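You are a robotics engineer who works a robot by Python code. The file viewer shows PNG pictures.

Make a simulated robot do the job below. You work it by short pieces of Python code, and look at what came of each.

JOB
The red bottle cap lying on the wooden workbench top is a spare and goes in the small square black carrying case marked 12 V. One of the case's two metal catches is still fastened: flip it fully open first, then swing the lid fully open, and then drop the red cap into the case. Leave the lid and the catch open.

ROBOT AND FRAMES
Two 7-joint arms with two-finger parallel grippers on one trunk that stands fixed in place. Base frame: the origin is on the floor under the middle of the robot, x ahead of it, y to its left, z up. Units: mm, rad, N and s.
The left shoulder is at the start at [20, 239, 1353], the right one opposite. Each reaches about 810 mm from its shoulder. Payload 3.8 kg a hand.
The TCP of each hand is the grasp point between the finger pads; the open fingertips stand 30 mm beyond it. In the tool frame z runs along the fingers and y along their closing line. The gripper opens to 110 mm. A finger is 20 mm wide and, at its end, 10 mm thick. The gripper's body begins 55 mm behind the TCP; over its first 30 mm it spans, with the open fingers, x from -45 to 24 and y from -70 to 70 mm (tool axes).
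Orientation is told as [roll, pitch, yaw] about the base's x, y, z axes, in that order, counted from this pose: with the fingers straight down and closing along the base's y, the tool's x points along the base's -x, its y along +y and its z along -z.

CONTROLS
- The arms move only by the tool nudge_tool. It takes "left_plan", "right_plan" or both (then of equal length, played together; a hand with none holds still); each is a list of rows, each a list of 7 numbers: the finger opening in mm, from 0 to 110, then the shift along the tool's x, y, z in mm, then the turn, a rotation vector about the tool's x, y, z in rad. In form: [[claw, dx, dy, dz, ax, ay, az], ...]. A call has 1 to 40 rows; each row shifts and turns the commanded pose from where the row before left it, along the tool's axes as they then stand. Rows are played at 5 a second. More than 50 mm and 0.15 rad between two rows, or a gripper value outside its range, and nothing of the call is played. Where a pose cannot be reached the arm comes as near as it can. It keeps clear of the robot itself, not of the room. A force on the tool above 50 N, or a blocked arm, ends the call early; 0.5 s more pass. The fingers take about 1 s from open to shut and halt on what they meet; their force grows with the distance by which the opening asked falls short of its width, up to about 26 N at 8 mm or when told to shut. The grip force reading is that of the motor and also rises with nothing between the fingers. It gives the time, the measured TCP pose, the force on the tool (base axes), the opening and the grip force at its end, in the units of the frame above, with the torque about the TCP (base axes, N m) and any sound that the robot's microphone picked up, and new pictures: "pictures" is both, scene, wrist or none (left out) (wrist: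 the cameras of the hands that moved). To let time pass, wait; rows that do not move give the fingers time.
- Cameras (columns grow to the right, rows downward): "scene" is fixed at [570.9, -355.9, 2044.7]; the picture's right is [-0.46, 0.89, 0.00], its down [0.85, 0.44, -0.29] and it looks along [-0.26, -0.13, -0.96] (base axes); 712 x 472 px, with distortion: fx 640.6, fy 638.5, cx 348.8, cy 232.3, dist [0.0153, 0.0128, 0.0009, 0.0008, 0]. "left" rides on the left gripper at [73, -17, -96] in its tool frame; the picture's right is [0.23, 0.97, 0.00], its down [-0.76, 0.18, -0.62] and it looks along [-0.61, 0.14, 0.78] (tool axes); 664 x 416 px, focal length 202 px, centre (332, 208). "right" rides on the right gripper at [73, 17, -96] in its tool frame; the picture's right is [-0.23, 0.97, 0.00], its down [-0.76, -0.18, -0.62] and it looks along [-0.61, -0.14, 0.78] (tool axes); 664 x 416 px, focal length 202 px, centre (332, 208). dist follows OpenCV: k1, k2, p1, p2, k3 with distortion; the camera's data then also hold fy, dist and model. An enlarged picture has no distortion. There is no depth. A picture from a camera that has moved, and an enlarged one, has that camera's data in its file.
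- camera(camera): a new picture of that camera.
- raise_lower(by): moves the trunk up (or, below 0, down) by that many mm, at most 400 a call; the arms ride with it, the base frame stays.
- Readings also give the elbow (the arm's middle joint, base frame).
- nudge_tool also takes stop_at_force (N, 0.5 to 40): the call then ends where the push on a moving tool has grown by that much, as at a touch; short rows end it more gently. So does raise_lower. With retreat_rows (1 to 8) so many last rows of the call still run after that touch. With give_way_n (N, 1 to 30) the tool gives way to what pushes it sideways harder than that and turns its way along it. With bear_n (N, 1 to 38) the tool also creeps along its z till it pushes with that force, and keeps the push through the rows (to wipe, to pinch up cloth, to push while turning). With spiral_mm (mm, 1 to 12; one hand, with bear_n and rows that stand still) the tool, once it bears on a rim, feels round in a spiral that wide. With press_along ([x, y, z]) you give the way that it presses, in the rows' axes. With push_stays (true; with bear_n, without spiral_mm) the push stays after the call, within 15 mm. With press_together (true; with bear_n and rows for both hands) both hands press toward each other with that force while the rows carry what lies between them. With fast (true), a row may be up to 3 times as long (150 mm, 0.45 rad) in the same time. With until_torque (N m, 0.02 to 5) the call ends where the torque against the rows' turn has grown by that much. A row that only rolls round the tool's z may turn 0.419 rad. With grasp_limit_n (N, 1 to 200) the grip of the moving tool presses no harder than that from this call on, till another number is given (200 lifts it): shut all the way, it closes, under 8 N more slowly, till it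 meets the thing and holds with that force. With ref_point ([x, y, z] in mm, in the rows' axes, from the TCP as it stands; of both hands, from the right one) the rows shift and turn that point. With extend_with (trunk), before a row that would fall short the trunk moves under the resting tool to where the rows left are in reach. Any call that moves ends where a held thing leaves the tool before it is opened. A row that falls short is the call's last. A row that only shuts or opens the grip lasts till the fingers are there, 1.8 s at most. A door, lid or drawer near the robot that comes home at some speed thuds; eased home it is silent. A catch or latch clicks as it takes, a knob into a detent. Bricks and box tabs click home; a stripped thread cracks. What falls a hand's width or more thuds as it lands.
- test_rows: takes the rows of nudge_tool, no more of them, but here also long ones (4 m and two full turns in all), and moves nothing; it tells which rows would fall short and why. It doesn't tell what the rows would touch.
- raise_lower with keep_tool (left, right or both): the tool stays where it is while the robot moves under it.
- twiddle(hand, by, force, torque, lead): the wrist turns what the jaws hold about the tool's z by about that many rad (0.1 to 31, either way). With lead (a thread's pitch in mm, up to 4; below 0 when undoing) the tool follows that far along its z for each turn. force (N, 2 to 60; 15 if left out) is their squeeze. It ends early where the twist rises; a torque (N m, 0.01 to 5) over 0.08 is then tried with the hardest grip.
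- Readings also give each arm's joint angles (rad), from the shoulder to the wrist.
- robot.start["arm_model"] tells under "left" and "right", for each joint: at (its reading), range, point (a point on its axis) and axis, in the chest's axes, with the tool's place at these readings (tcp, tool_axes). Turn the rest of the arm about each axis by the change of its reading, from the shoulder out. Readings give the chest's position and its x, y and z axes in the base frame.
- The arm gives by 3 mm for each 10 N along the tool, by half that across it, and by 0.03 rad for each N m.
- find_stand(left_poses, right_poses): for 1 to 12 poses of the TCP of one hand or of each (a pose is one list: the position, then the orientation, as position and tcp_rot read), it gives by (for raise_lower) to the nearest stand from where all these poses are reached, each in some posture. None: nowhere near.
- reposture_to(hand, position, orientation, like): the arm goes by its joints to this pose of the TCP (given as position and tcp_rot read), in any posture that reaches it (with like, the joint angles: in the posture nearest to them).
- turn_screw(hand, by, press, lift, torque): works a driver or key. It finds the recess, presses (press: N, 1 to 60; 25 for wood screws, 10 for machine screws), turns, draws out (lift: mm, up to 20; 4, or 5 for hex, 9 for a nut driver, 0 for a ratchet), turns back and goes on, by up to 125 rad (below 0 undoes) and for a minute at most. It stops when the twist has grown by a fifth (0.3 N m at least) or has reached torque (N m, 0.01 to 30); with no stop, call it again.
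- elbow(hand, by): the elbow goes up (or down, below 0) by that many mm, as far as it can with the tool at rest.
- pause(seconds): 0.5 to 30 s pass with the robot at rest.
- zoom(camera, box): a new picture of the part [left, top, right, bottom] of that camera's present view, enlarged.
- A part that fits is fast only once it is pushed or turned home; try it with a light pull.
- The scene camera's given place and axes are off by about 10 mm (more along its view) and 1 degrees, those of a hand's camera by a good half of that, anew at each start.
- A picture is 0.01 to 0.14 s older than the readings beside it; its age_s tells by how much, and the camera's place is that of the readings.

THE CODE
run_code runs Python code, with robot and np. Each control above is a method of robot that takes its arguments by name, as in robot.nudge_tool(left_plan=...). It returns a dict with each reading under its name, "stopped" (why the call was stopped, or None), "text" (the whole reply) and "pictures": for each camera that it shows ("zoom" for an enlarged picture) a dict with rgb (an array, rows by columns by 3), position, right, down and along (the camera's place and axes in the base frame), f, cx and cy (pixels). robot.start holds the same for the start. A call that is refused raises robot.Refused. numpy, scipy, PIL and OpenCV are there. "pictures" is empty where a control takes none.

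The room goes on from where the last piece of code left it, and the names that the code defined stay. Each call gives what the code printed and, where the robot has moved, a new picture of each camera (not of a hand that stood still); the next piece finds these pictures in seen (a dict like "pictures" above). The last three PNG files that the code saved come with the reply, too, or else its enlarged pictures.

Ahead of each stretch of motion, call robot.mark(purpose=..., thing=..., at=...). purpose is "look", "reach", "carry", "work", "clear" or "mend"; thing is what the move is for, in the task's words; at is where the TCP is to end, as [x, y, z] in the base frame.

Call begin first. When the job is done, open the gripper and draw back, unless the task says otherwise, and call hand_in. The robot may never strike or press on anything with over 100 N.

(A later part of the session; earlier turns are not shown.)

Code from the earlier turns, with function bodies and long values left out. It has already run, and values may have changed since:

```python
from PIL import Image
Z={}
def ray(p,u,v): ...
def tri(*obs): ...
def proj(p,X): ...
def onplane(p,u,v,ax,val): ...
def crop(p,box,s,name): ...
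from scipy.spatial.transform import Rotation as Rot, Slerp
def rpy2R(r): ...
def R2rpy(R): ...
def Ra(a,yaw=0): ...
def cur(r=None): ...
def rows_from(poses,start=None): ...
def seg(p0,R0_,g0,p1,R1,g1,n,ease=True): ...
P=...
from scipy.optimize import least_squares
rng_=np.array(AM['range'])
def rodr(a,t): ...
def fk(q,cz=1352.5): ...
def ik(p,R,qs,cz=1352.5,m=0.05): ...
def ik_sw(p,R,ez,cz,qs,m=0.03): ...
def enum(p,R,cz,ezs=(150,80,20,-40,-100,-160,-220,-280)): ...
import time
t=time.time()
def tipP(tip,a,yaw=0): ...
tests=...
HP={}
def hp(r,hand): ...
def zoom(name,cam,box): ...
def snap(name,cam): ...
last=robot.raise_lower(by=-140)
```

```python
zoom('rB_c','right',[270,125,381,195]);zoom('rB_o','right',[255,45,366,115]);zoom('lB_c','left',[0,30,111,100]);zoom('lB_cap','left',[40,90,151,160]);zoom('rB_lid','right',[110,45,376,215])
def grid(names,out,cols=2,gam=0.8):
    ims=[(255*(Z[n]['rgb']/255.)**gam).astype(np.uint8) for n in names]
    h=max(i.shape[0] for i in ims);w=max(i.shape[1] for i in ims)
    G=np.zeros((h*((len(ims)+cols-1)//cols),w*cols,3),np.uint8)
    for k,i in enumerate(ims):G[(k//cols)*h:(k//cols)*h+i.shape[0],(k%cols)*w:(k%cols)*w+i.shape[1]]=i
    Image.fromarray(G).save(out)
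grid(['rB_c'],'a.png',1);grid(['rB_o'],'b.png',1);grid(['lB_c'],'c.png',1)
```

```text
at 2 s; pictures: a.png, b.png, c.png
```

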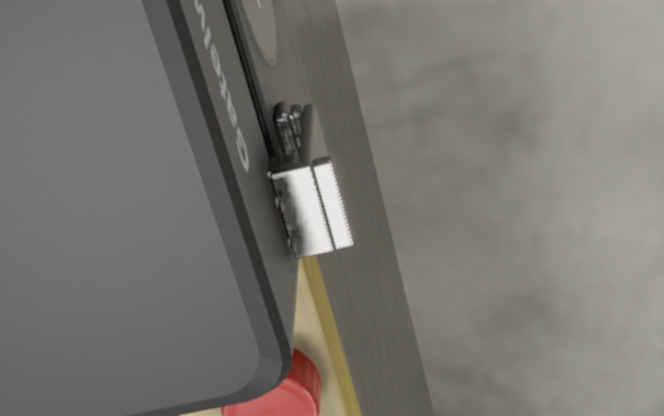

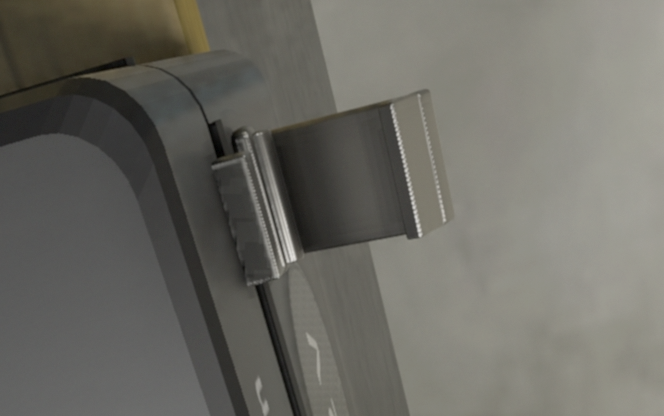

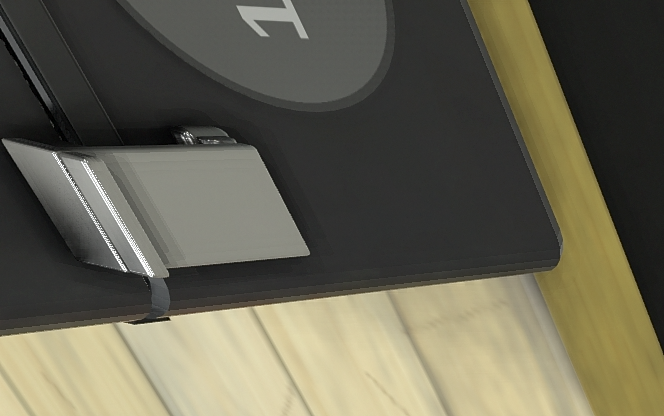

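```python
CMD=None
def go(poses,**kw):
    global last,CMD
    rows=rows_from(poses,CMD)
    last=robot.nudge_tool(right_plan=rows,**kw)
    p,R=cur()
    CMD=(np.array(poses[-1][1],float),poses[-1][2]) if not last['stopped'] else None
    print({k:last[k] for k in ['stopped','clock','right_position','right_tcp_rot','right_wrist_force','right_torque','right_width','right_gripper_force','right_joint angles','right_elbow','chest position'] if k in last})
    print('tip',(p+30*R[:,2]).round(1),'a',round(np.degrees(np.arctan2(-R[2,2],-R[1,2])),1),'err',(p-poses[-1][1]).round(1))
    extra=[k for k in last if k not in robot.start]
    if extra: print({k:last[k] for k in extra})
    return last
p0,Rr=cur()
p1,R1=tipP([393,-440,1125],80)
path=seg(p0,Rr,110,p1,R1,48,14)
print(robot.test_rows(right_plan=rows_from(path))['text'], np.linalg.norm(np.array(rows_from(path))[:,4:],axis=1).max())
robot.mark(purpose='reach',thing='fastened metal catch',at=list(map(float,p1)))
go(path)
snap('rC','right')
u,v=proj('rC',[393,-460,1050]);zoom('rC_c','right',[u-55,max(0,v-35),u+56,max(0,v-35)+70])
u,v=proj('rC',[290,-450,1050]);zoom('rC_o','right',[u-70,max(0,v-45),u+73,max(0,v-45)+90])
```

```text
every row is in reach 0.14044867930288202
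{'stopped': None, 'clock': 5.6, 'right_position': [393.0, -436.7, 1155.4], 'right_tcp_rot': [0.001, -0.175, -1.575], 'right_wrist_force': [0.3, -0.2, 0.6], 'right_torque': [0.0, 0.02, -0.02], 'right_width': 48.2, 'right_gripper_force': 0.1, 'right_joint angles': [-0.288, 2.34, 0.157, 1.824, -1.052, 1.286, -1.204], 'right_elbow': [113.6, -466.7, 1422.6], 'chest position': [0.3, 0.1, 1213.6]}
tip [ 393.  -441.9 1125.9] a 80.0 err [ 0.  -1.9  0.9]
{"right joints allow a turn about the tool's z of": [4.363, -1.92]}
at 6 s; pictures: scene, right, 036_zoom.png, 037_zoom.png
```

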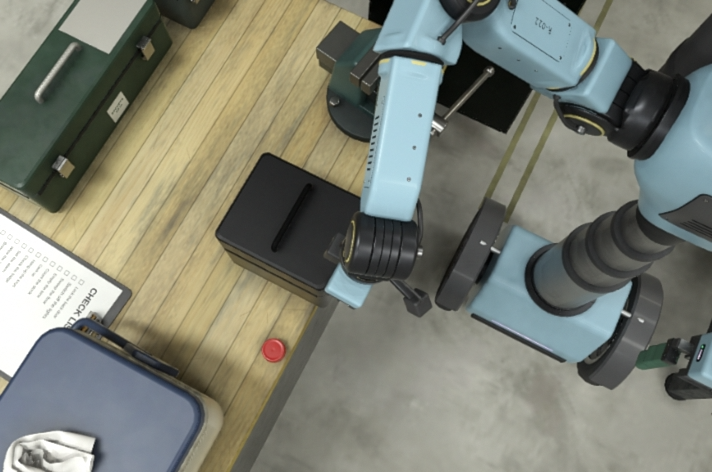

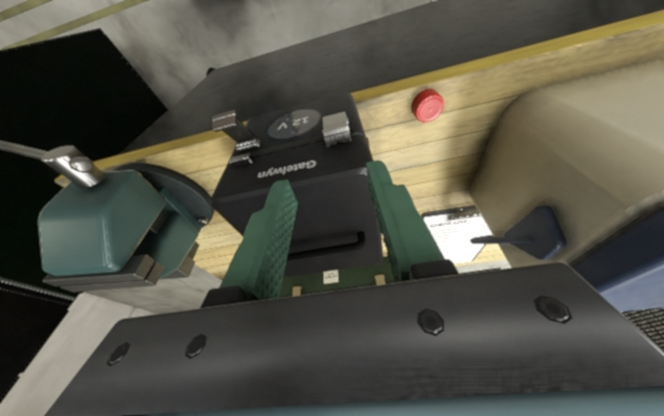

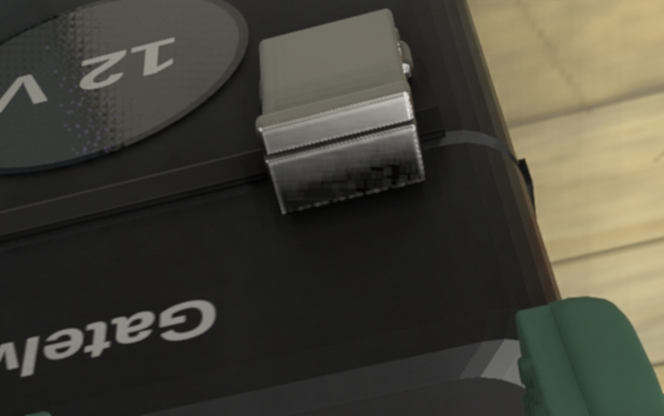

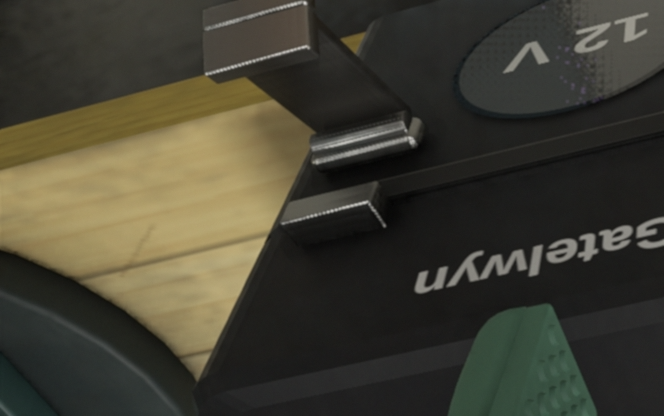

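```python
zoom('rC_cap','right',[375,70,486,140]);zoom('s_cap','scene',[215,310,334,389]);zoom('rC_f','right',[255,145,415,245])
grid(['rC_cap','lB_cap','s_cap','rC_f'],'a.png',2);grid(['r_fl','r_fr','rB_lid'],'b.png',2,0.7)
```

```text
at 6 s; pictures: a.png, b.png
```

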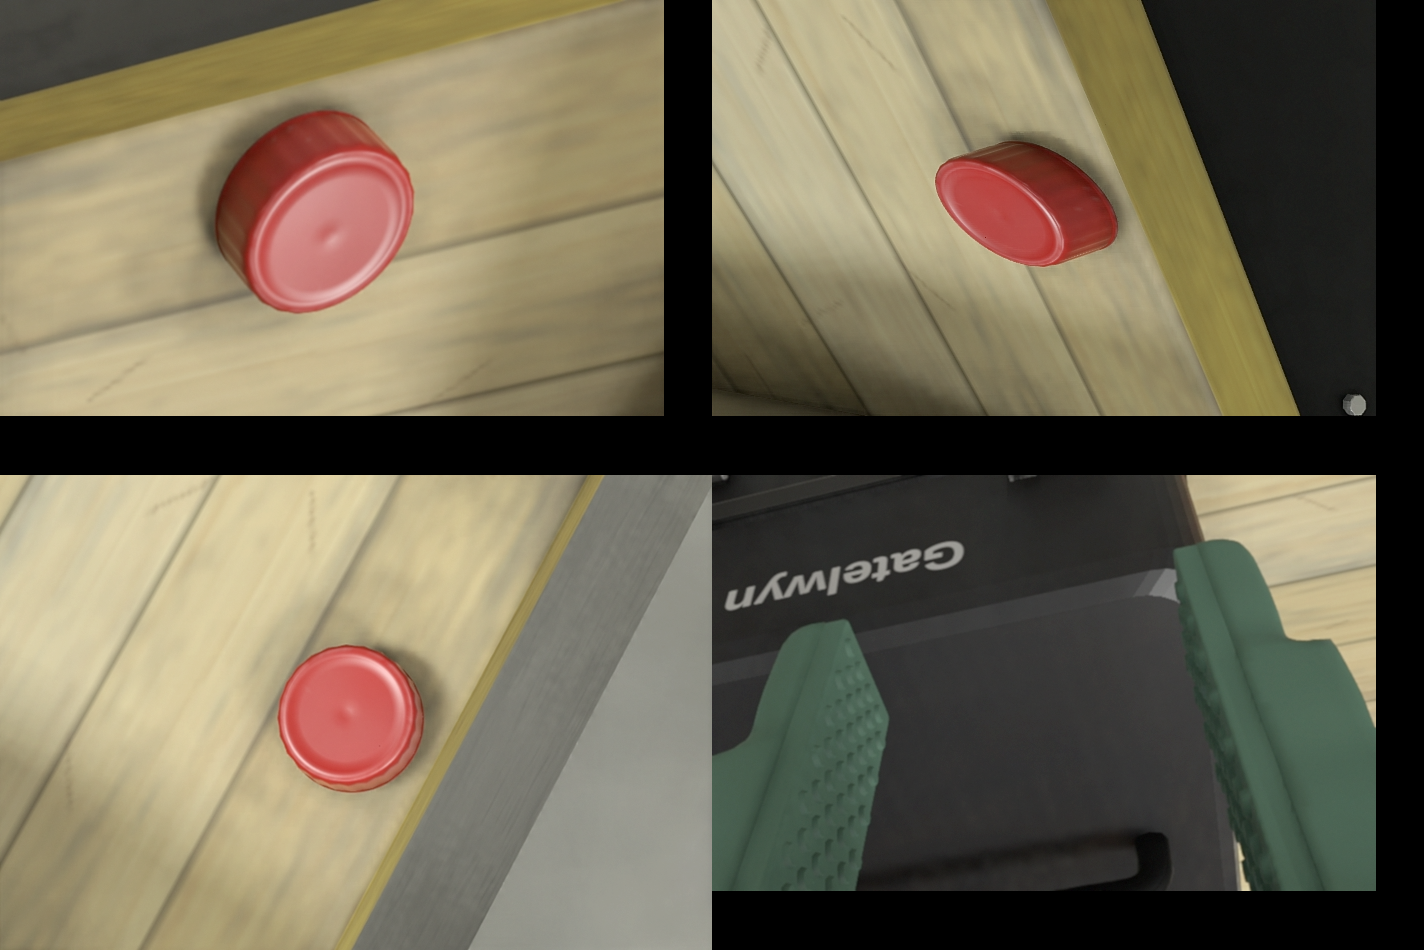

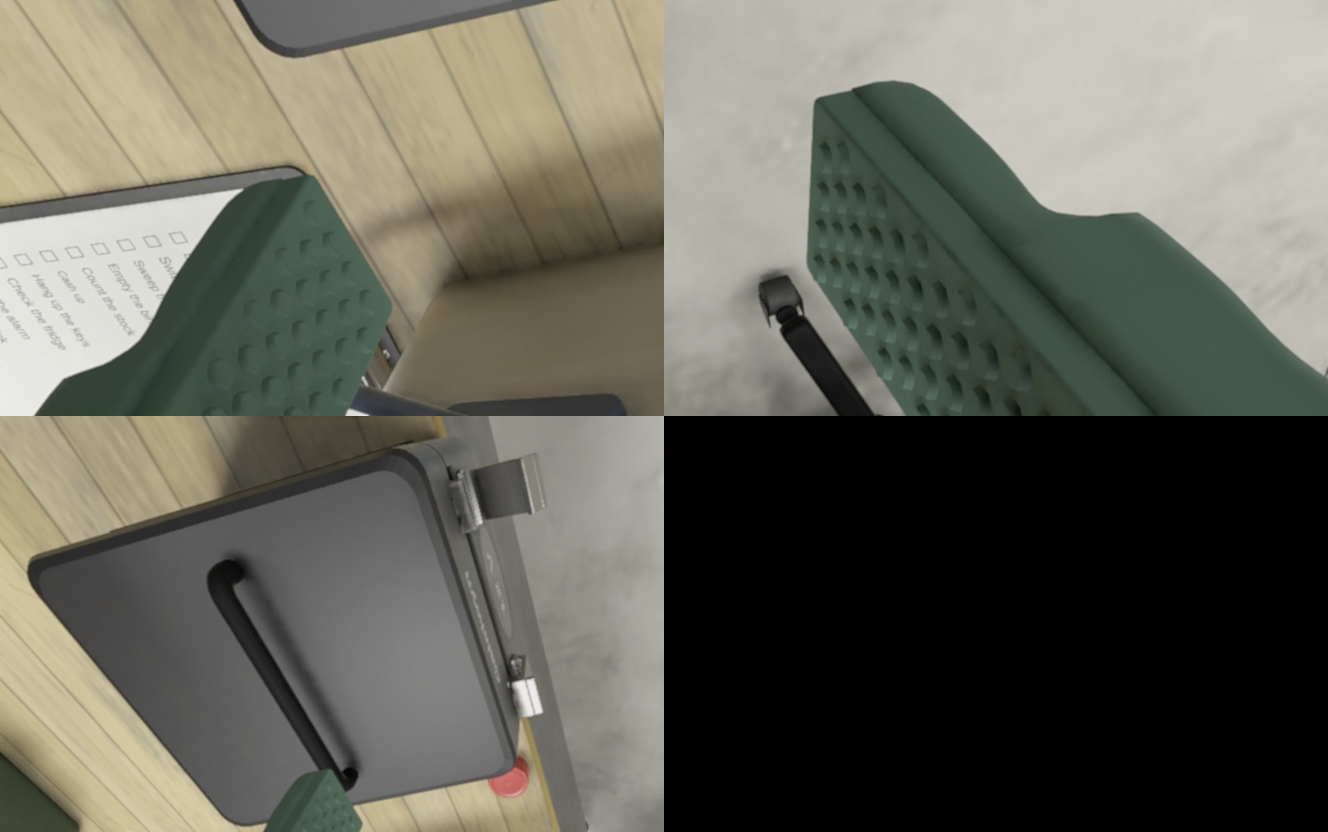

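```python
OBS={
'A':[('rC_c',407,95),('rB_c',353,245),('r_c',384,176),('lB_c',153,276),('l2',273.8,353.8),('s2',272,347.6)],
'B':[('rC_c',260,128),('rB_c',331,163),('r_c',367,109),('lB_c',84,158),('l2',246.3,278.8),('s2',298.4,295)],
'C':[('rC_c',424,180),('rB_c',297,257),('r_c',343,186),('lB_c',80,259),('l2',229.5,343.8),('s2',236,329.6)],
'D':[('rC_c',283,213),('rB_c',269,175),('r_c',323,119),('lB_c',3,139),('l2',198.8,267.5),('s2',265.6,278)],
'E':[('rC_c',390,9),('lB_c',310,255),('l2',345,341.8),('s2',260,359.4)],
'F':[('rC_c',261,41),('rB_c',311,104),('r_c',351,80),('lB_c',255,146),('l2',322,271.3)],
'G':[('s2',433,154.4),('rB_o',420,236),('r_o',385,225),('rC_o',309,47)],
'H':[('s2',458,104.4),('rB_o',391,103),('r_o',365,133),('rC_o',207,73)],
'I':[('s2',446.4,170.4),('rB_o',454,218),('r_o',409,215)],
'J':[('s2',472,122),('rB_o',427,91),('r_o',391,124),('rC_o',203,10)],
'K':[('s2',368.4,112),('rB_o',277,275),('rC_o',368,201)],
'L':[('s2',392.8,65),('rB_o',242,156),('rC_o',283,224)],
'M':[('s2',354.4,104.4),('rB_o',248,284),('rC_o',385,226)],
'cap':[('rC_cap',329,236),('r_c',316,368),('lB_cap',285,210),('l1',385,349),('s_cap',346,237)],
}
# fingertip corners: picture, pixel, tool point
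FING=[('r_fl',314,174,[10,-55,30]),('r_fl',393,305,[-10,-55,30]),('r_fr',151,99,[10,55,30]),('r_fr',142,265,[-10,55,30]),
('rC_f',136,144,[10,-24.1,30]),('rC_f',177,243,[-10,-24.1,30]),('rC_f',462,74,[10,24.1,30])]
def corr(name,x):
    p=dict(Z[name]);c='slr'.index(name[0]);d=x[6*c:6*c+6]
    Rh=HP[name][1] if name[0]!='s' else np.eye(3)
    Q=Rot.from_rotvec(Rh@d[3:]).as_matrix()
    p['position']=np.array(p['position'])+Rh@d[:3]
    for k in ['right','down','along']:p[k]=Q@np.array(p[k])
    return p
def BA(usef=True):
    global XC,PTS
    names=list(OBS);X0=np.array([tri(*OBS[n])[0] for n in names])
    def f(x):
        cams={}
        def cam(n):
            if n not in cams:cams[n]=corr(n,x)
            return cams[n]
        r=[x[0:3]/10,x[3:6]/0.017,x[6:9]/5,x[9:12]/0.01,x[12:15]/5,x[15:18]/0.01]
        for i,n in enumerate(names):
            X=x[18+3*i:21+3*i]
            for c,u,v in OBS[n]:
                p=cam(c);dist=(X-p['position'])@p['along'];s=np.hypot(2,0.6*p['f']/dist)
                r.append((proj(p,X)-[u,v])/s)
        if usef:
            for c,u,v,t in FING:
                p=cam(c);X=HP[c][0]+HP[c][1]@np.array(t);r.append((proj(p,X)-[u,v])/4)
        return np.concatenate(r)
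    s=least_squares(f,np.r_[np.zeros(18),X0.ravel()],x_scale='jac')
    XC=s.x[:18];PTS={n:s.x[18+3*i:21+3*i] for i,n in enumerate(names)}
    print('rms',np.sqrt(np.mean(s.fun**2)).round(2),'max',np.abs(s.fun).max().round(2));print(XC.reshape(3,6)*[1,1,1,57.3,57.3,57.3])
    for n in names:print(n,PTS[n].round(1))
    print([ (proj(corr(c,XC),HP[c][0]+HP[c][1]@np.array(t))-[u,v]).round(0) for c,u,v,t in FING])
BA(False);BA(True)
def C(n):return corr(n,XC)
def tric(*obs):return tri(*[(C(n),u,v) for n,u,v in obs])
```

```text
rms 0.45 max 1.64
[[ -0.63   0.79 -14.15   0.98  -0.74  -0.25]
 [  4.42   7.59  -8.18  -0.47   0.    -0.27]
 [ -4.59  -0.     5.29  -0.87  -0.49   0.17]]
A [ 412.3 -443.3 1059. ]
B [ 389.4 -443.2 1058.9]
C [ 412.5 -458.2 1058.6]
D [ 389.2 -458.3 1058.8]
E [ 412.8 -448.7 1018.4]
F [ 389.4 -449.1 1017.5]
G [ 310.1 -422.9 1042.9]
H [ 286.9 -422.9 1042.5]
I [ 310.2 -415.5 1030.1]
J [ 287.1 -415.3 1030.1]
K [ 308.7 -452.6 1054.3]
L [ 287.8 -452.7 1054.8]
M [ 308.9 -459.  1054.7]
cap [ 529.7 -506.   950.8]
[array([ 36., -24.]), array([ 34., -24.]), array([-40., -20.]), array([-34., -20.]), array([ 18., -27.]), array([ 17., -28.]), array([-11., -24.])]
rms 0.76 max 2.98
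[[ -3.81   1.29 -29.78   0.81  -0.8   -0.26]
 [  2.26   3.49  -3.53  -0.71   0.15  -0.08]
 [ -7.24   0.36  14.46  -0.51  -0.22   0.13]]
A [ 411.6 -444.5 1053.8]
B [ 388.9 -444.5 1053.7]
C [ 411.8 -459.3 1053.4]
D [ 388.8 -459.4 1053.6]
E [ 412.  -450.2 1012.8]
F [ 388.9 -450.6 1012.2]
G [ 310.7 -424.7 1037.8]
H [ 287.9 -424.7 1037.4]
I [ 310.8 -417.3 1024.9]
J [ 288.  -417.3 1025.1]
K [ 309.7 -453.7 1049.3]
L [ 289.  -453.9 1049.8]
M [ 309.9 -460.  1049.7]
cap [ 527.8 -507.6  944.3]
[array([3., 3.]), array([ 8., 10.]), array([-4., -1.]), array([-1.,  9.]), array([ 6., -9.]), array([ 8., -6.]), array([-2., -9.])]
at 6 s; pictures: none, as the robot has not moved
```

```python
p1,R1=tipP([400.3,-443.0,1068],85)
p0,Rr=CMD
robot.mark(purpose='reach',thing='fastened metal catch',at=list(map(float,tipP([400.3,-446.7,1033],85)[0])))
go(seg(p0,Rr,48,p1,R1,40,5))
snap('rD','right')
def zat(name,X,w=111,cam='right'):
    snap(name+'_full',cam)
    u,v=proj(C(name+'_full'),X);h=w*416/664
    l=np.clip(u-w/2,0,664-w);t=np.clip(v-h/2,0,416-h)
    return zoom(name,cam,[l,t,l+w,t+h])
zat('rD_c',[400,-452,1048],140);zat('rD_o',[298,-440,1035],140)
for n in 'ABCDEF':print(n,proj(C('rD_c'),PTS[n]))
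for n in 'GHIJKLM':print(n,proj(C('rD_o'),PTS[n]))
```

```text
{'stopped': None, 'clock': 7.1, 'right_position': [400.0, -440.9, 1098.0], 'right_tcp_rot': [-0.002, -0.088, -1.574], 'right_wrist_force': [0.8, 0.2, -0.2], 'right_torque': [-0.03, 0.01, 0.0], 'right_width': 40.0, 'right_gripper_force': 0.0, 'right_joint angles': [-0.4, 2.26, 0.15, 1.812, -1.077, 1.178, -1.222], 'right_elbow': [124.1, -485.8, 1395.7], 'chest position': [0.3, 0.1, 1213.7]}
tip [ 399.9 -443.5 1068.1] a 85.0 err [-0.3 -0.5  0.1]
{"right joints allow a turn about the tool's z of": [4.363, -1.745]}
A [399.25 171.17]
B [247.61 204.47]
C [418.1  250.18]
D [274.64 281.83]
E [390.38  73.97]
F [266.24 103.3 ]
G [332.1  123.31]
H [206.84 153.66]
I [335.97  42.25]
J [213.1  75. ]
K [410.51 308.19]
L [302.17 333.9 ]
M [432.77 336.2 ]
at 7 s; pictures: scene, right, 045_zoom.png, 047_zoom.png
```

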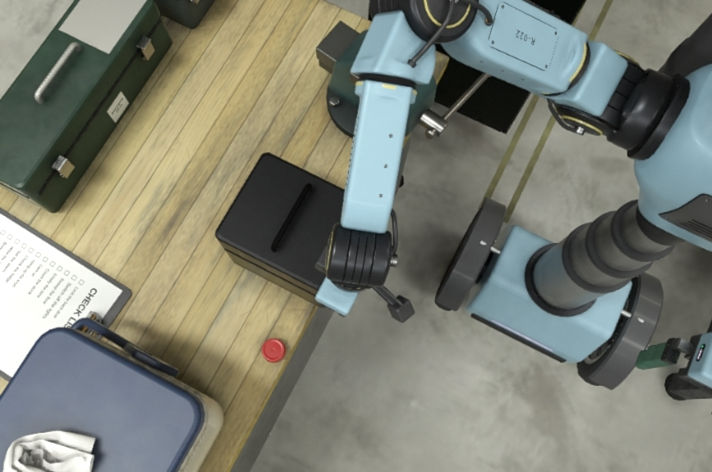

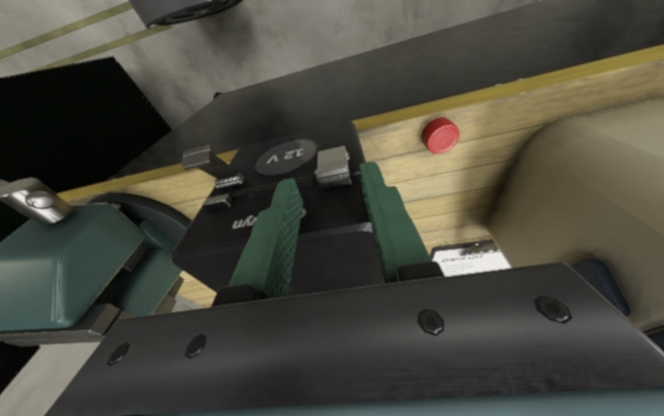

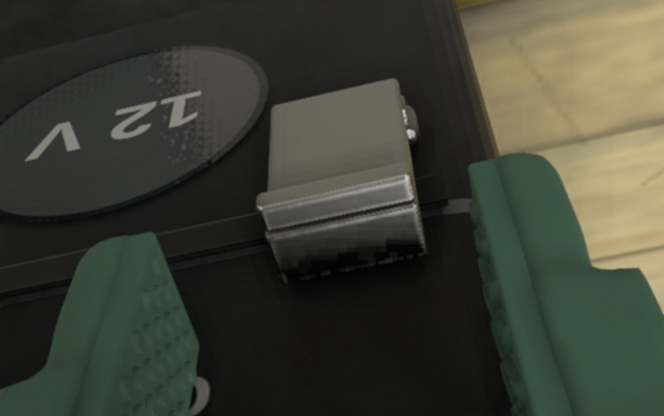

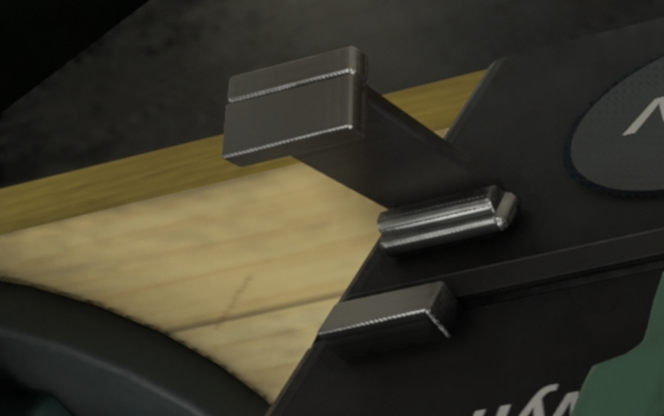

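```python
for n,uv in dict(A=(408,177),B=(260,208),C=(426,254),D=(286,283),E=(398,79),F=(272,106)).items():OBS[n].append(('rD_c',)+uv)
for n,uv in dict(G=(352,127),H=(225,157),I=(355,47),J=(229,77),K=(427,311),L=(319,337),M=(449,336)).items():OBS[n].append(('rD_o',)+uv)
FING+= [('rD_c',155,232,[10,-20,30]),('rD_c',200,345,[-10,-20,30]),('rD_c',468,165,[10,20,30])]
def key(n): return (n[0],)+tuple(np.round(HP[n][0],1)) if n[0]!='s' else 's'
def BA2(sp=0.8,verbose=True):
    global XC,PTS,DP
    names=list(OBS);X0=np.array([tri(*OBS[n])[0] for n in names]);N=len(names)
    keys=sorted({key(c) for n in names for c,u,v in OBS[n] if c[0]!='s'})
    al=[np.array(Z['s0']['along']),np.array([-.61,.14,.78]),np.array([-.61,-.14,.78])]
    def f(x):
        cams={};dp=x[18+3*N:18+3*N+6*len(keys)].reshape(-1,6);fp=x[-3:]
        def cam(n):
            if n not in cams:
                p=corr(n,x)
                if n[0]!='s':
                    d=dp[keys.index(key(n))];Q=Rot.from_rotvec(d[3:]).as_matrix()
                    p['position']=HP[n][0]+Q@(p['position']-HP[n][0])+d[:3]
                    for k in ['right','down','along']:p[k]=Q@p[k]
                cams[n]=p
            return cams[n]
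        r=[(dp/[sp,sp,sp,.002,.002,.002]).ravel(),fp/[.7,.7,1.]]
        for c,s in enumerate([1,.6,.6]):
            t=x[6*c:6*c+3];a=t@al[c];r+=[(t-a*al[c])/(8*s),[a/(20*s)],x[6*c+3:6*c+6]/(0.015*s)]
        for i,n in enumerate(names):
            X=x[18+3*i:21+3*i]
            for c,u,v in OBS[n]:
                p=cam(c);dist=(X-p['position'])@p['along'];s=np.hypot(1.5,0.35*p['f']/dist)
                r.append((proj(p,X)-[u,v])/s)
        for c,u,v,t in FING:
            t=np.array(t,float);t=t+fp*np.sign(t)
            p=corr(c,x);X=HP[c][0]+HP[c][1]@t;r.append((proj(p,X)-[u,v])/2.5)
        return np.concatenate(r)
    s=least_squares(f,np.r_[np.zeros(18),X0.ravel(),np.zeros(6*len(keys)+3)],x_scale='jac')
    XC=s.x[:18];PTS={n:s.x[18+3*i:21+3*i] for i,n in enumerate(names)}
    DP=dict(zip(keys,s.x[18+3*N:-3].reshape(-1,6)))
    print('rms',np.sqrt(np.mean(s.fun**2)).round(2),'max',np.abs(s.fun).max().round(2),'finger',s.x[-3:]);print(XC.reshape(3,6)*[1,1,1,57.3,57.3,57.3])
    for k in DP:print([float(a) for a in k[1:]],DP[k]*[1,1,1,57.3,57.3,57.3])
    if verbose:
        for n in names:print(n,PTS[n].round(1))
BA2()
```

```text
rms 1.03 max 6.25 finger [-0.62  1.04 -0.36]
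[[ -3.41  -2.46 -29.73   1.04  -0.79  -0.18]
 [  3.72   4.21  -0.68  -0.52  -0.12  -0.11]
 [ -5.55   0.66  13.19  -0.53  -0.43   0.13]]
[356.8, -20.0, 1437.1] [-0.13  0.17 -0.19  0.02 -0.01 -0.04]
[357.4, -18.9, 1298.7] [ 0.06 -0.04  0.17 -0.    0.    0.04]
[342.8, -427.3, 1246.0] [ 0.04 -0.81  0.51 -0.05  0.    0.01]
[343.5, -427.7, 1387.2] [ 0.18  0.11 -0.13  0.03  0.01 -0.03]
[393.0, -436.7, 1155.4] [ 0.47 -0.25 -0.27 -0.04 -0.03  0.01]
[400.0, -440.9, 1098.0] [-0.65  0.81 -0.03  0.01  0.   -0.01]
A [ 412.3 -444.8 1053.2]
B [ 389.6 -444.8 1052.9]
C [ 412.5 -459.6 1052.8]
D [ 389.4 -459.8 1052.8]
E [ 412.8 -450.2 1012.7]
F [ 389.5 -450.6 1011.7]
G [ 310.7 -424.9 1036.3]
H [ 287.6 -424.8 1036.3]
I [ 310.9 -417.5 1023.4]
J [ 287.8 -417.2 1023.9]
K [ 309.5 -454.4 1048.1]
L [ 288.6 -454.5 1048.7]
M [ 309.6 -460.8 1048.2]
cap [ 528.5 -507.   945.7]
at 7 s; pictures: none, as the robot has not moved
```

```python
p0,Rr=CMD
p1,R1=tipP([401.2,-446.5,1032],85)
go(seg(p0,Rr,40,p1,R1,36,4),stop_at_force=6)
if not last['stopped']:
    go([(0,p1,R1)],grasp_limit_n=14)
zat('rE_c',[401,-452,1040],160)
```

```text
{'stopped': None, 'clock': 8.9, 'right_position': [401.0, -443.9, 1060.1], 'right_tcp_rot': [-0.004, -0.088, -1.574], 'right_wrist_force': [0.0, 0.0, -0.2], 'right_torque': [0.03, 0.02, 0.01], 'right_width': 36.4, 'right_gripper_force': 0.1, 'right_joint angles': [-0.476, 2.244, 0.14, 1.822, -1.127, 1.098, -1.199], 'right_elbow': [140.4, -490.2, 1381.0], 'chest position': [0.5, 0.2, 1213.6]}
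tip [ 400.9 -446.5 1030.2] a 85.0 err [-0.2 -0.  -1.8]
{"right joints allow a turn about the tool's z of": [4.363, -1.92]}
{'stopped': None, 'clock': 9.9, 'right_position': [401.1, -444.0, 1060.3], 'right_tcp_rot': [-0.002, -0.086, -1.574], 'right_wrist_force': [2.2, 1.1, -0.3], 'right_torque': [0.03, -0.01, -0.02], 'right_width': 23.9, 'right_gripper_force': 13.5, 'right_joint angles': [-0.473, 2.243, 0.136, 1.824, -1.127, 1.096, -1.199], 'right_elbow': [138.4, -487.6, 1380.3], 'chest position': [0.8, 0.4, 1213.6]}
tip [ 401.  -446.6 1030.4] a 85.1 err [-0.1 -0.1 -1.6]
{'left_mean force': [-0.09, 0.09, -0.06], 'right_mean force': [0.38, 0.31, 0.02], "right joints allow a turn about the tool's z of": [4.363, -1.92]}
at 10 s; pictures: scene, right, 052_zoom.png
```

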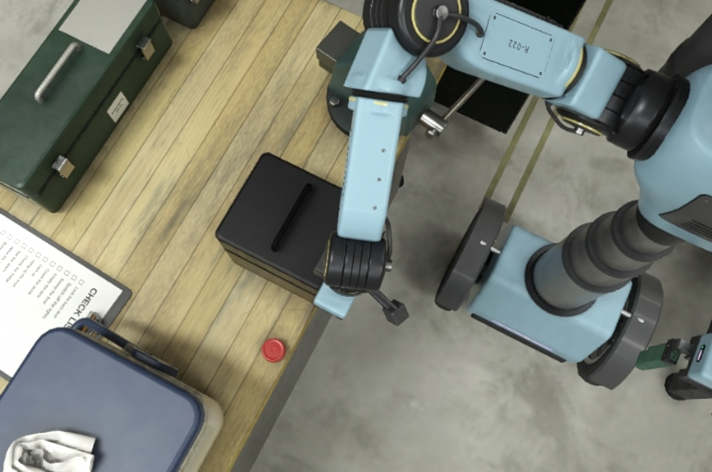

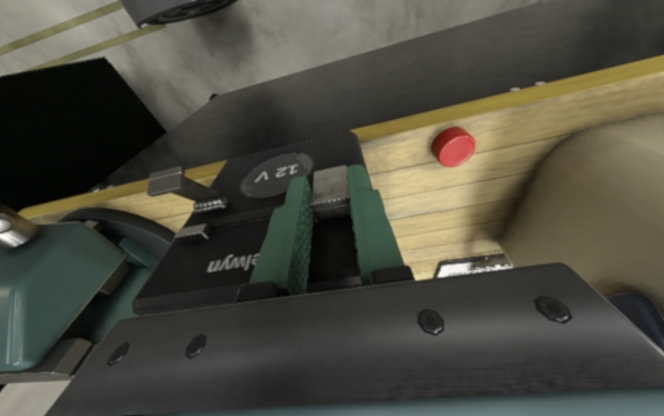

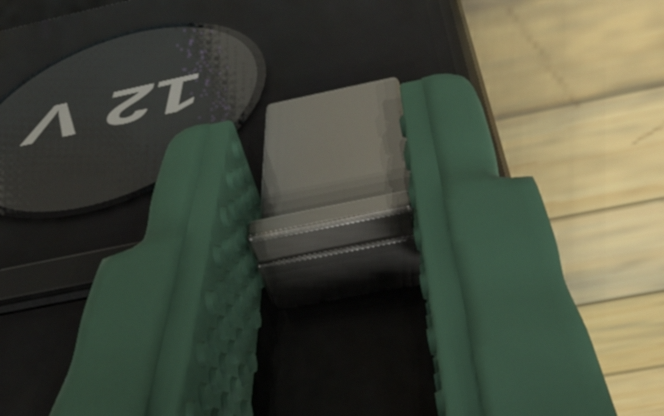

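```python
a=np.array([PTS[n][1:] for n in 'CDAB']);b=np.array([PTS[n][1:] for n in 'GHIJ'])
def ff(x):
    c,s=np.cos(x[2]),np.sin(x[2]);return ((a-x[:2])@np.array([[c,-s],[s,c]])+x[:2]-b).ravel()
s=least_squares(ff,[-455,1015,1.]);print(s.x[:2],np.degrees(s.x[2]))
piv=np.array([401,s.x[0],s.x[1]-0.5])
G0=CMD;G0m=cur()
def catchpose(th):
    Q=Rot.from_euler('x',-th,degrees=True).as_matrix()
    return (0,G0[0]+(Q-np.eye(3))@(G0m[0]-piv),Q@G0[1])
print(robot.test_rows(right_plan=rows_from([catchpose(t) for t in np.arange(5,71,5)],CMD))['text'])
robot.mark(purpose='work',thing='fastened metal catch',at=list(map(float,catchpose(60)[1])))
go([catchpose(t) for t in np.arange(5,51,5)],stop_at_force=10)
print(last['text'])
zat('rF_c',cur()[0]+20*cur()[1][:,2],160)
```

```text
[-456.3 1014.8] 60.60086958524536
right hand would fall short: row 14 (row 14: joint 1, 2 at its end (1 is at the shoulder); short by 4.0 mm and 0.07 rad; another posture of the arm reaches the last pose; with extend_with the robot looks for a place from which the rows are in reach)
{'stopped': None, 'clock': 12.4, 'right_position': [400.2, -411.4, 1036.1], 'right_tcp_rot': [0.01, -0.961, -1.579], 'right_wrist_force': [3.3, 3.4, 1.4], 'right_torque': [0.02, 0.09, -0.02], 'right_width': 23.9, 'right_gripper_force': 13.2, 'right_joint angles': [-0.948, 2.503, 0.487, 1.995, -1.78, 1.651, -0.417], 'right_elbow': [250.8, -420.8, 1348.0], 'chest position': [0.7, 0.6, 1213.4]}
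tip [ 400.3 -436.  1018.9] a 34.9 err [-1.   1.6  0.1]
{"right joints allow a turn about the tool's z of": [3.491, -2.443]}
clock: 12.4
left_position: [357.8, -18.7, 1296.9]
left_tcp_rot: [-0.003, 0.0, 0.001]
left_wrist_force: [-0.3, 0.3, -0.2]
left_torque: [0.01, 0.0, 0.02]
left_width: 109.9
left_gripper_force: 0.1
left_joint angles: [2.264, 0.154, -1.583, 1.443, -0.897, 1.737, -1.796]
left_elbow: [270.2, 260.2, 1420.0]
right_position: [400.2, -411.4, 1036.1]
right_tcp_rot: [0.01, -0.961, -1.579]
right_wrist_force: [3.3, 3.4, 1.4]
right_torque: [0.02, 0.09, -0.02]
right_width: 23.9
right_gripper_force: 13.2
right_joint angles: [-0.948, 2.503, 0.487, 1.995, -1.78, 1.651, -0.417]
right_elbow: [250.8, -420.8, 1348.0]
right joints allow a turn about the tool's z of: [3.491, -2.443]
trunk travel left (down, up): [-310.0, 260.0]
chest position: [0.7, 0.6, 1213.4]
chest axes: [[1.0, 0.0, -0.0002], [0.0, 1.0, -0.0003], [0.0002, 0.0003, 1.0]]
at 12 s; pictures: scene, right, 057_zoom.png
```

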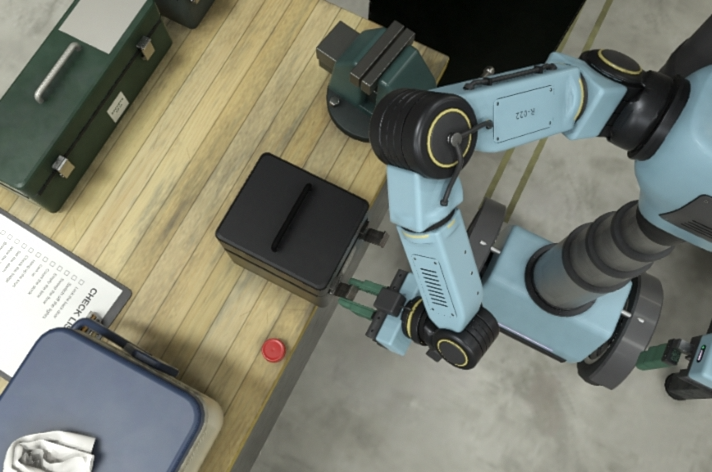

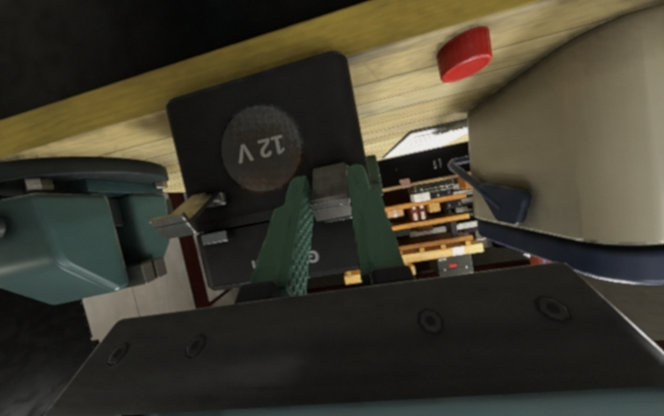

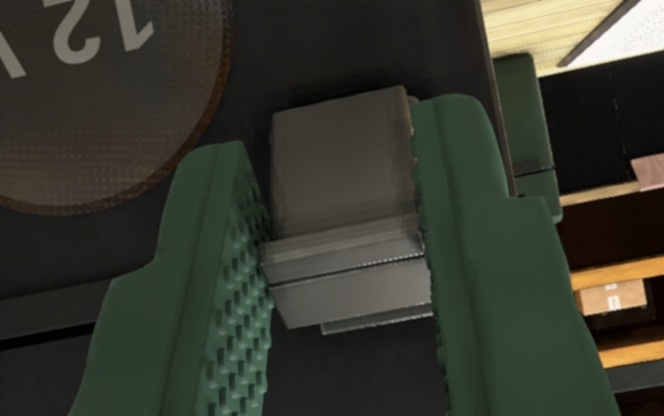

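```python
gp=piv+np.array([0,7,32.])  # middle of the gripped patch, catch closed
def catchpose2(th):
    g,p,R=catchpose(min(th,60))
    if th>60:
        Q=Rot.from_euler('x',-th,degrees=True).as_matrix();Q6=Rot.from_euler('x',-60,degrees=True).as_matrix()
        p=p+(Q-Q6)@(gp-piv)
    return g,p,R
path=[catchpose2(t) for t in [54,57,60,63,66,69,72,75,78]]
print(robot.test_rows(right_plan=rows_from(path,CMD))['text'])
go(path,stop_at_force=5)
zat('rG_c',cur()[0]+20*cur()[1][:,2],160);zoom('sG','scene',[300,205,420,325])
```

```text
every row is in reach
{'stopped': "stopped in row 6 (right hand): the force on the tool changed by as much as was asked; the commanded pose now lies on the row's line, as far along as the tool got", 'clock': 14.2, 'right_position': [400.9, -407.8, 1027.0], 'right_tcp_rot': [0.003, -1.141, -1.57], 'right_wrist_force': [1.1, 2.7, -1.4], 'right_torque': [0.08, 0.12, -0.01], 'right_width': 23.9, 'right_gripper_force': 13.7, 'right_joint angles': [-1.084, 2.566, 0.525, 1.958, -1.847, 1.806, -0.333], 'right_elbow': [279.9, -403.3, 1320.8], 'chest position': [-0.6, 1.1, 1214.8]}
tip [ 401.  -435.1 1014.5] a 24.6 err [-0.3  0.9  8.9]
{"right joints allow a turn about the tool's z of": [3.316, -2.618], 'stopped in row 6 (right hand)': "the force on the tool changed by as much as was asked; the commanded pose now lies on the row's line, as far along as the tool got"}
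at 14 s; pictures: scene, right, 062_zoom.png, 063_zoom.png
```

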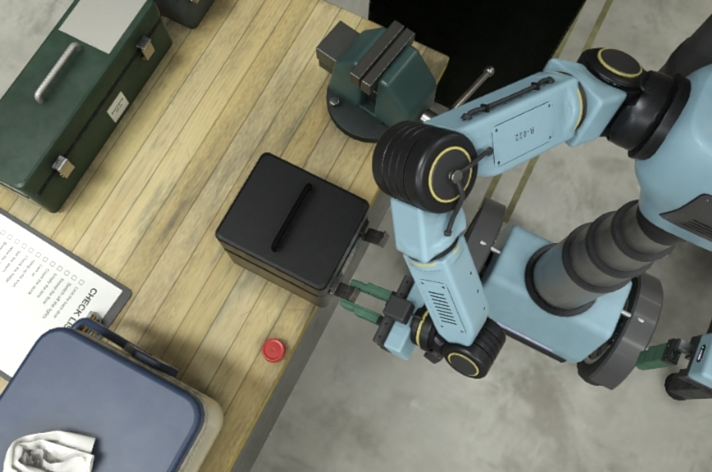

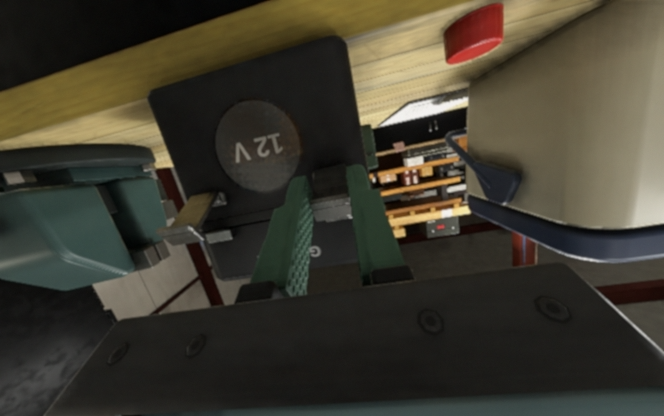

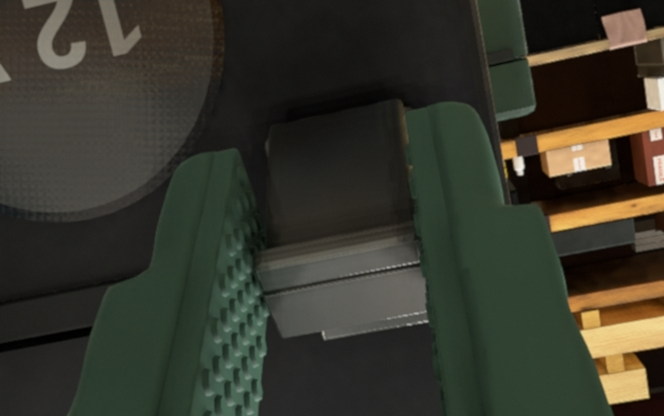

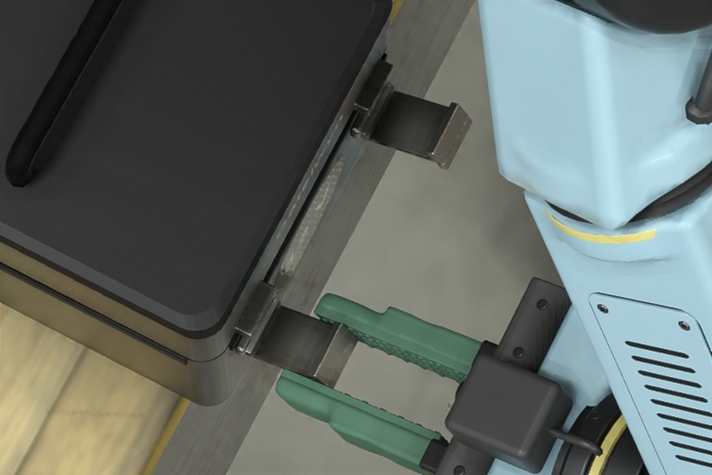

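```python
def cpt(n,th):
    Q=Rot.from_euler('x',-th,degrees=True).as_matrix();pv=piv+[0,0,.5];return pv+Q@(PTS[n]-pv)
for th in [55,60,65,70]:
    print(th,'scene',[proj(C('sG'),cpt(n,th)).round(0) for n in 'ABCD'],'hand',[proj(C('rG_c'),cpt(n,th)).round(0) for n in 'ABCDEF'])
print('open one',[proj(C('sG'),PTS[n]).round(0) for n in 'IJGH'])
crop('sG',(220,270,380,410),5,'a.png');crop('rG_c',(230,80,460,360),3,'b.png')
```

```text
55 scene [array([332., 389.]), array([357., 338.]), array([312., 374.]), array([338., 322.])] hand [array([420., 262.]), array([262., 291.]), array([436., 324.]), array([290., 351.]), array([401., 111.]), array([274., 137.])]
60 scene [array([334., 392.]), array([359., 341.]), array([316., 378.]), array([343., 326.])] hand [array([415., 240.]), array([255., 270.]), array([433., 311.]), array([284., 339.]), array([401., 110.]), array([275., 137.])]
65 scene [array([335., 394.]), array([360., 343.]), array([320., 381.]), array([347., 329.])] hand [array([410., 217.]), array([248., 248.]), array([429., 296.]), array([278., 326.]), array([401., 110.]), array([275., 137.])]
70 scene [array([336., 396.]), array([361., 345.]), array([324., 384.]), array([350., 332.])] hand [array([405., 192.]), array([242., 224.]), array([426., 280.]), array([271., 310.]), array([401., 109.]), array([276., 137.])]
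open one [array([447., 171.]), array([473., 122.]), array([432., 154.]), array([458., 105.])]
at 14 s; pictures: a.png, b.png
```

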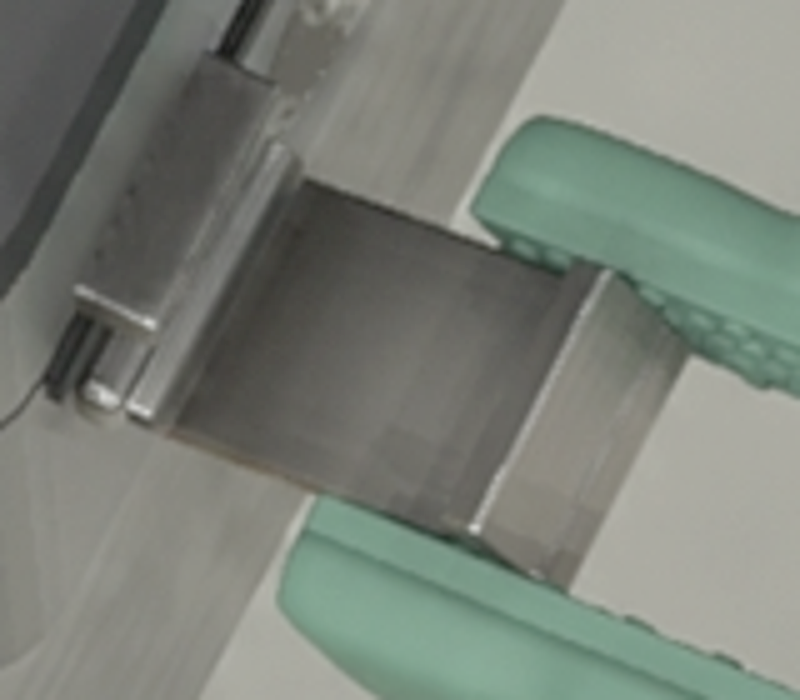

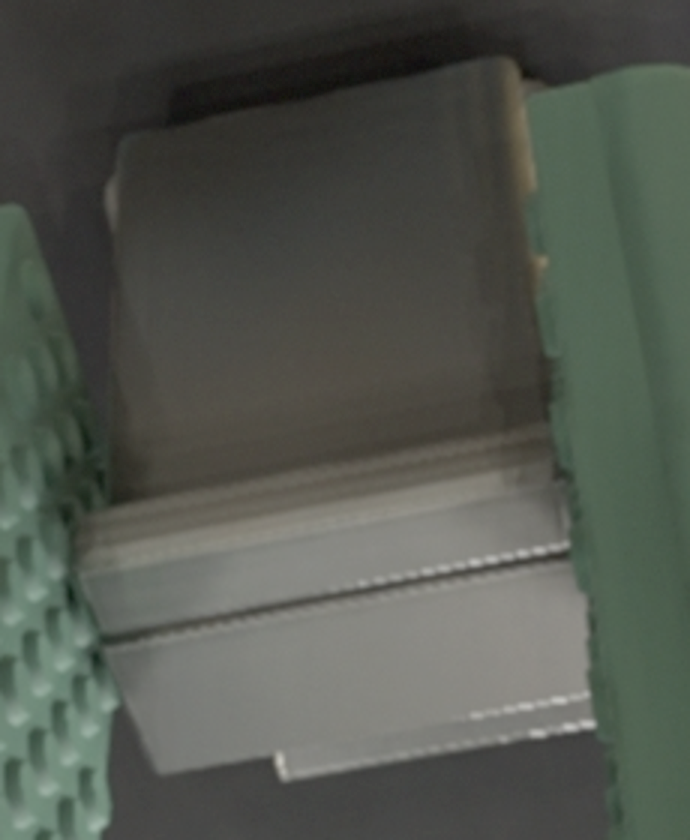

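```python
p0,Rr=cur()
p1=p0+np.array([0,0.3,-2.2])
go([(0,p1,Rr)]*4)
F=np.array(last['right_mean force']);T=np.array(last['right_torque']);r=(cur()[0]-piv)/1000
print('torque about pivot',(T+np.cross(r,F))[0])
zoom('sH','scene',[300,205,420,325]);crop('sH',(220,270,380,410),5,'a.png')
```

```text
{'stopped': None, 'clock': 15.0, 'right_position': [400.9, -407.9, 1027.0], 'right_tcp_rot': [0.002, -1.139, -1.571], 'right_wrist_force': [2.8, 3.6, 4.4], 'right_torque': [-0.14, -0.02, 0.01], 'right_width': 23.9, 'right_gripper_force': 14.0, 'right_joint angles': [-1.084, 2.564, 0.525, 1.958, -1.848, 1.805, -0.335], 'right_elbow': [279.9, -403.3, 1320.8], 'chest position': [-0.7, 1.3, 1214.9]}
tip [ 401.  -435.1 1014.4] a 24.7 err [ 0.  -0.4  2.2]
{'left_mean force': [-0.04, -0.24, -0.03], 'right_mean force': [3.14, 3.3, 4.19], "right joints allow a turn about the tool's z of": [3.316, -2.618]}
torque about pivot 0.02087107608167807
at 15 s; pictures: scene, a.png
```

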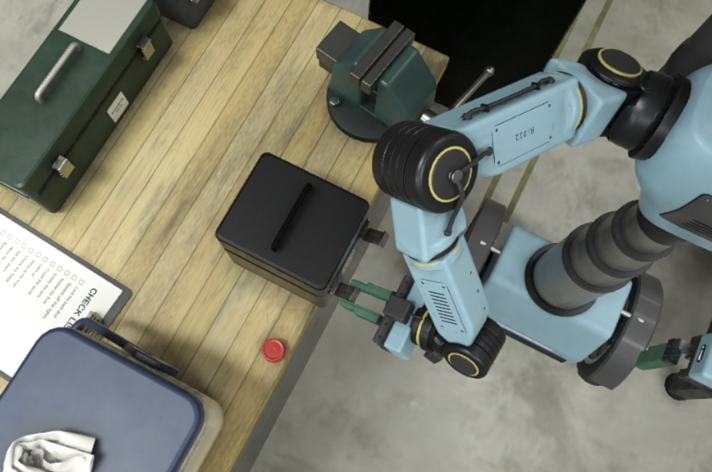

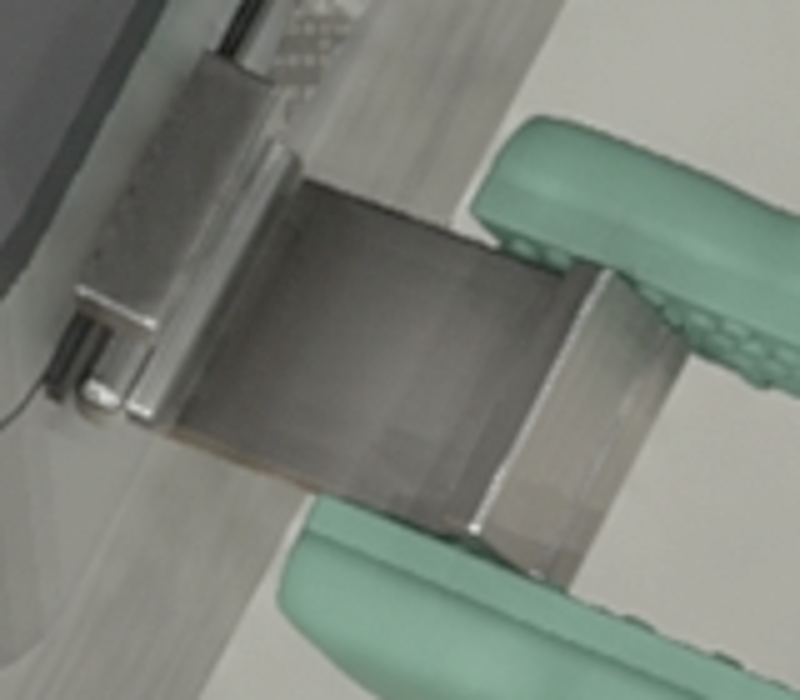

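```python
p0,Rr=CMD
def Qx(t):return Rot.from_euler('x',t,degrees=True).as_matrix()
pm=cur()[0]
path=[(0,pm+(Qx(-t)-Qx(-60))@(gp-piv),Rr) for t in [64,67,70,73,76,79,82,85]]
print(robot.test_rows(right_plan=rows_from(path,CMD))['text'])
go(path,grasp_limit_n=3,stop_at_force=5)
F=np.array(last['right_wrist_force']);T=np.array(last['right_torque']);r=(cur()[0]-piv)/1000
print('torque about pivot',(T+np.cross(r,F))[0])
zoom('sH','scene',[300,205,420,325]);crop('sH',(220,270,380,410),5,'a.png')
zat('rH_c',cur()[0]+20*cur()[1][:,2],160);grid(['rH_c'],'b.png',1)
for th in [60,65,70,80]:
    print(th,'scene',[proj(C('sH'),cpt(n,th)).round(0) for n in 'CD'],'hand',[proj(C('rH_c'),cpt(n,th)).round(0) for n in 'ABCDEF'])
```

```text
every row is in reach
{'stopped': "stopped in row 4 (right hand): the force on the tool changed by as much as was asked; the commanded pose now lies on the row's line, as far along as the tool got", 'clock': 16.3, 'right_position': [401.5, -408.0, 1024.4], 'right_tcp_rot': [-0.006, -1.131, -1.565], 'right_wrist_force': [-1.1, 2.8, 0.3], 'right_torque': [0.04, -0.04, 0.04], 'right_width': 23.9, 'right_gripper_force': 2.8, 'right_joint angles': [-1.087, 2.564, 0.524, 1.955, -1.847, 1.794, -0.339], 'right_elbow': [277.7, -402.8, 1320.5], 'chest position': [-0.9, 1.0, 1214.9]}
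tip [ 401.5 -435.1 1011.6] a 25.2 err [ 0.6 -1.4 11.5]
{"right joints allow a turn about the tool's z of": [3.316, -2.618], 'stopped in row 4 (right hand)': "the force on the tool changed by as much as was asked; the commanded pose now lies on the row's line, as far along as the tool got"}
torque about pivot 0.02621149028606106
60 scene [array([316., 378.]), array([343., 326.])] hand [array([415., 261.]), array([256., 289.]), array([432., 330.]), array([284., 356.]), array([400., 128.]), array([274., 153.])]
65 scene [array([320., 381.]), array([347., 329.])] hand [array([410., 238.]), array([250., 267.]), array([428., 315.]), array([278., 343.]), array([400., 127.]), array([275., 153.])]
70 scene [array([324., 384.]), array([350., 332.])] hand [array([405., 213.]), array([243., 244.]), array([425., 299.]), array([272., 328.]), array([400., 127.]), array([275., 153.])]
80 scene [array([329., 389.]), array([355., 338.])] hand [array([395., 162.]), array([232., 195.]), array([417., 261.]), array([259., 292.]), array([400., 127.]), array([277., 154.])]
at 16 s; pictures: scene, a.png, b.png
```

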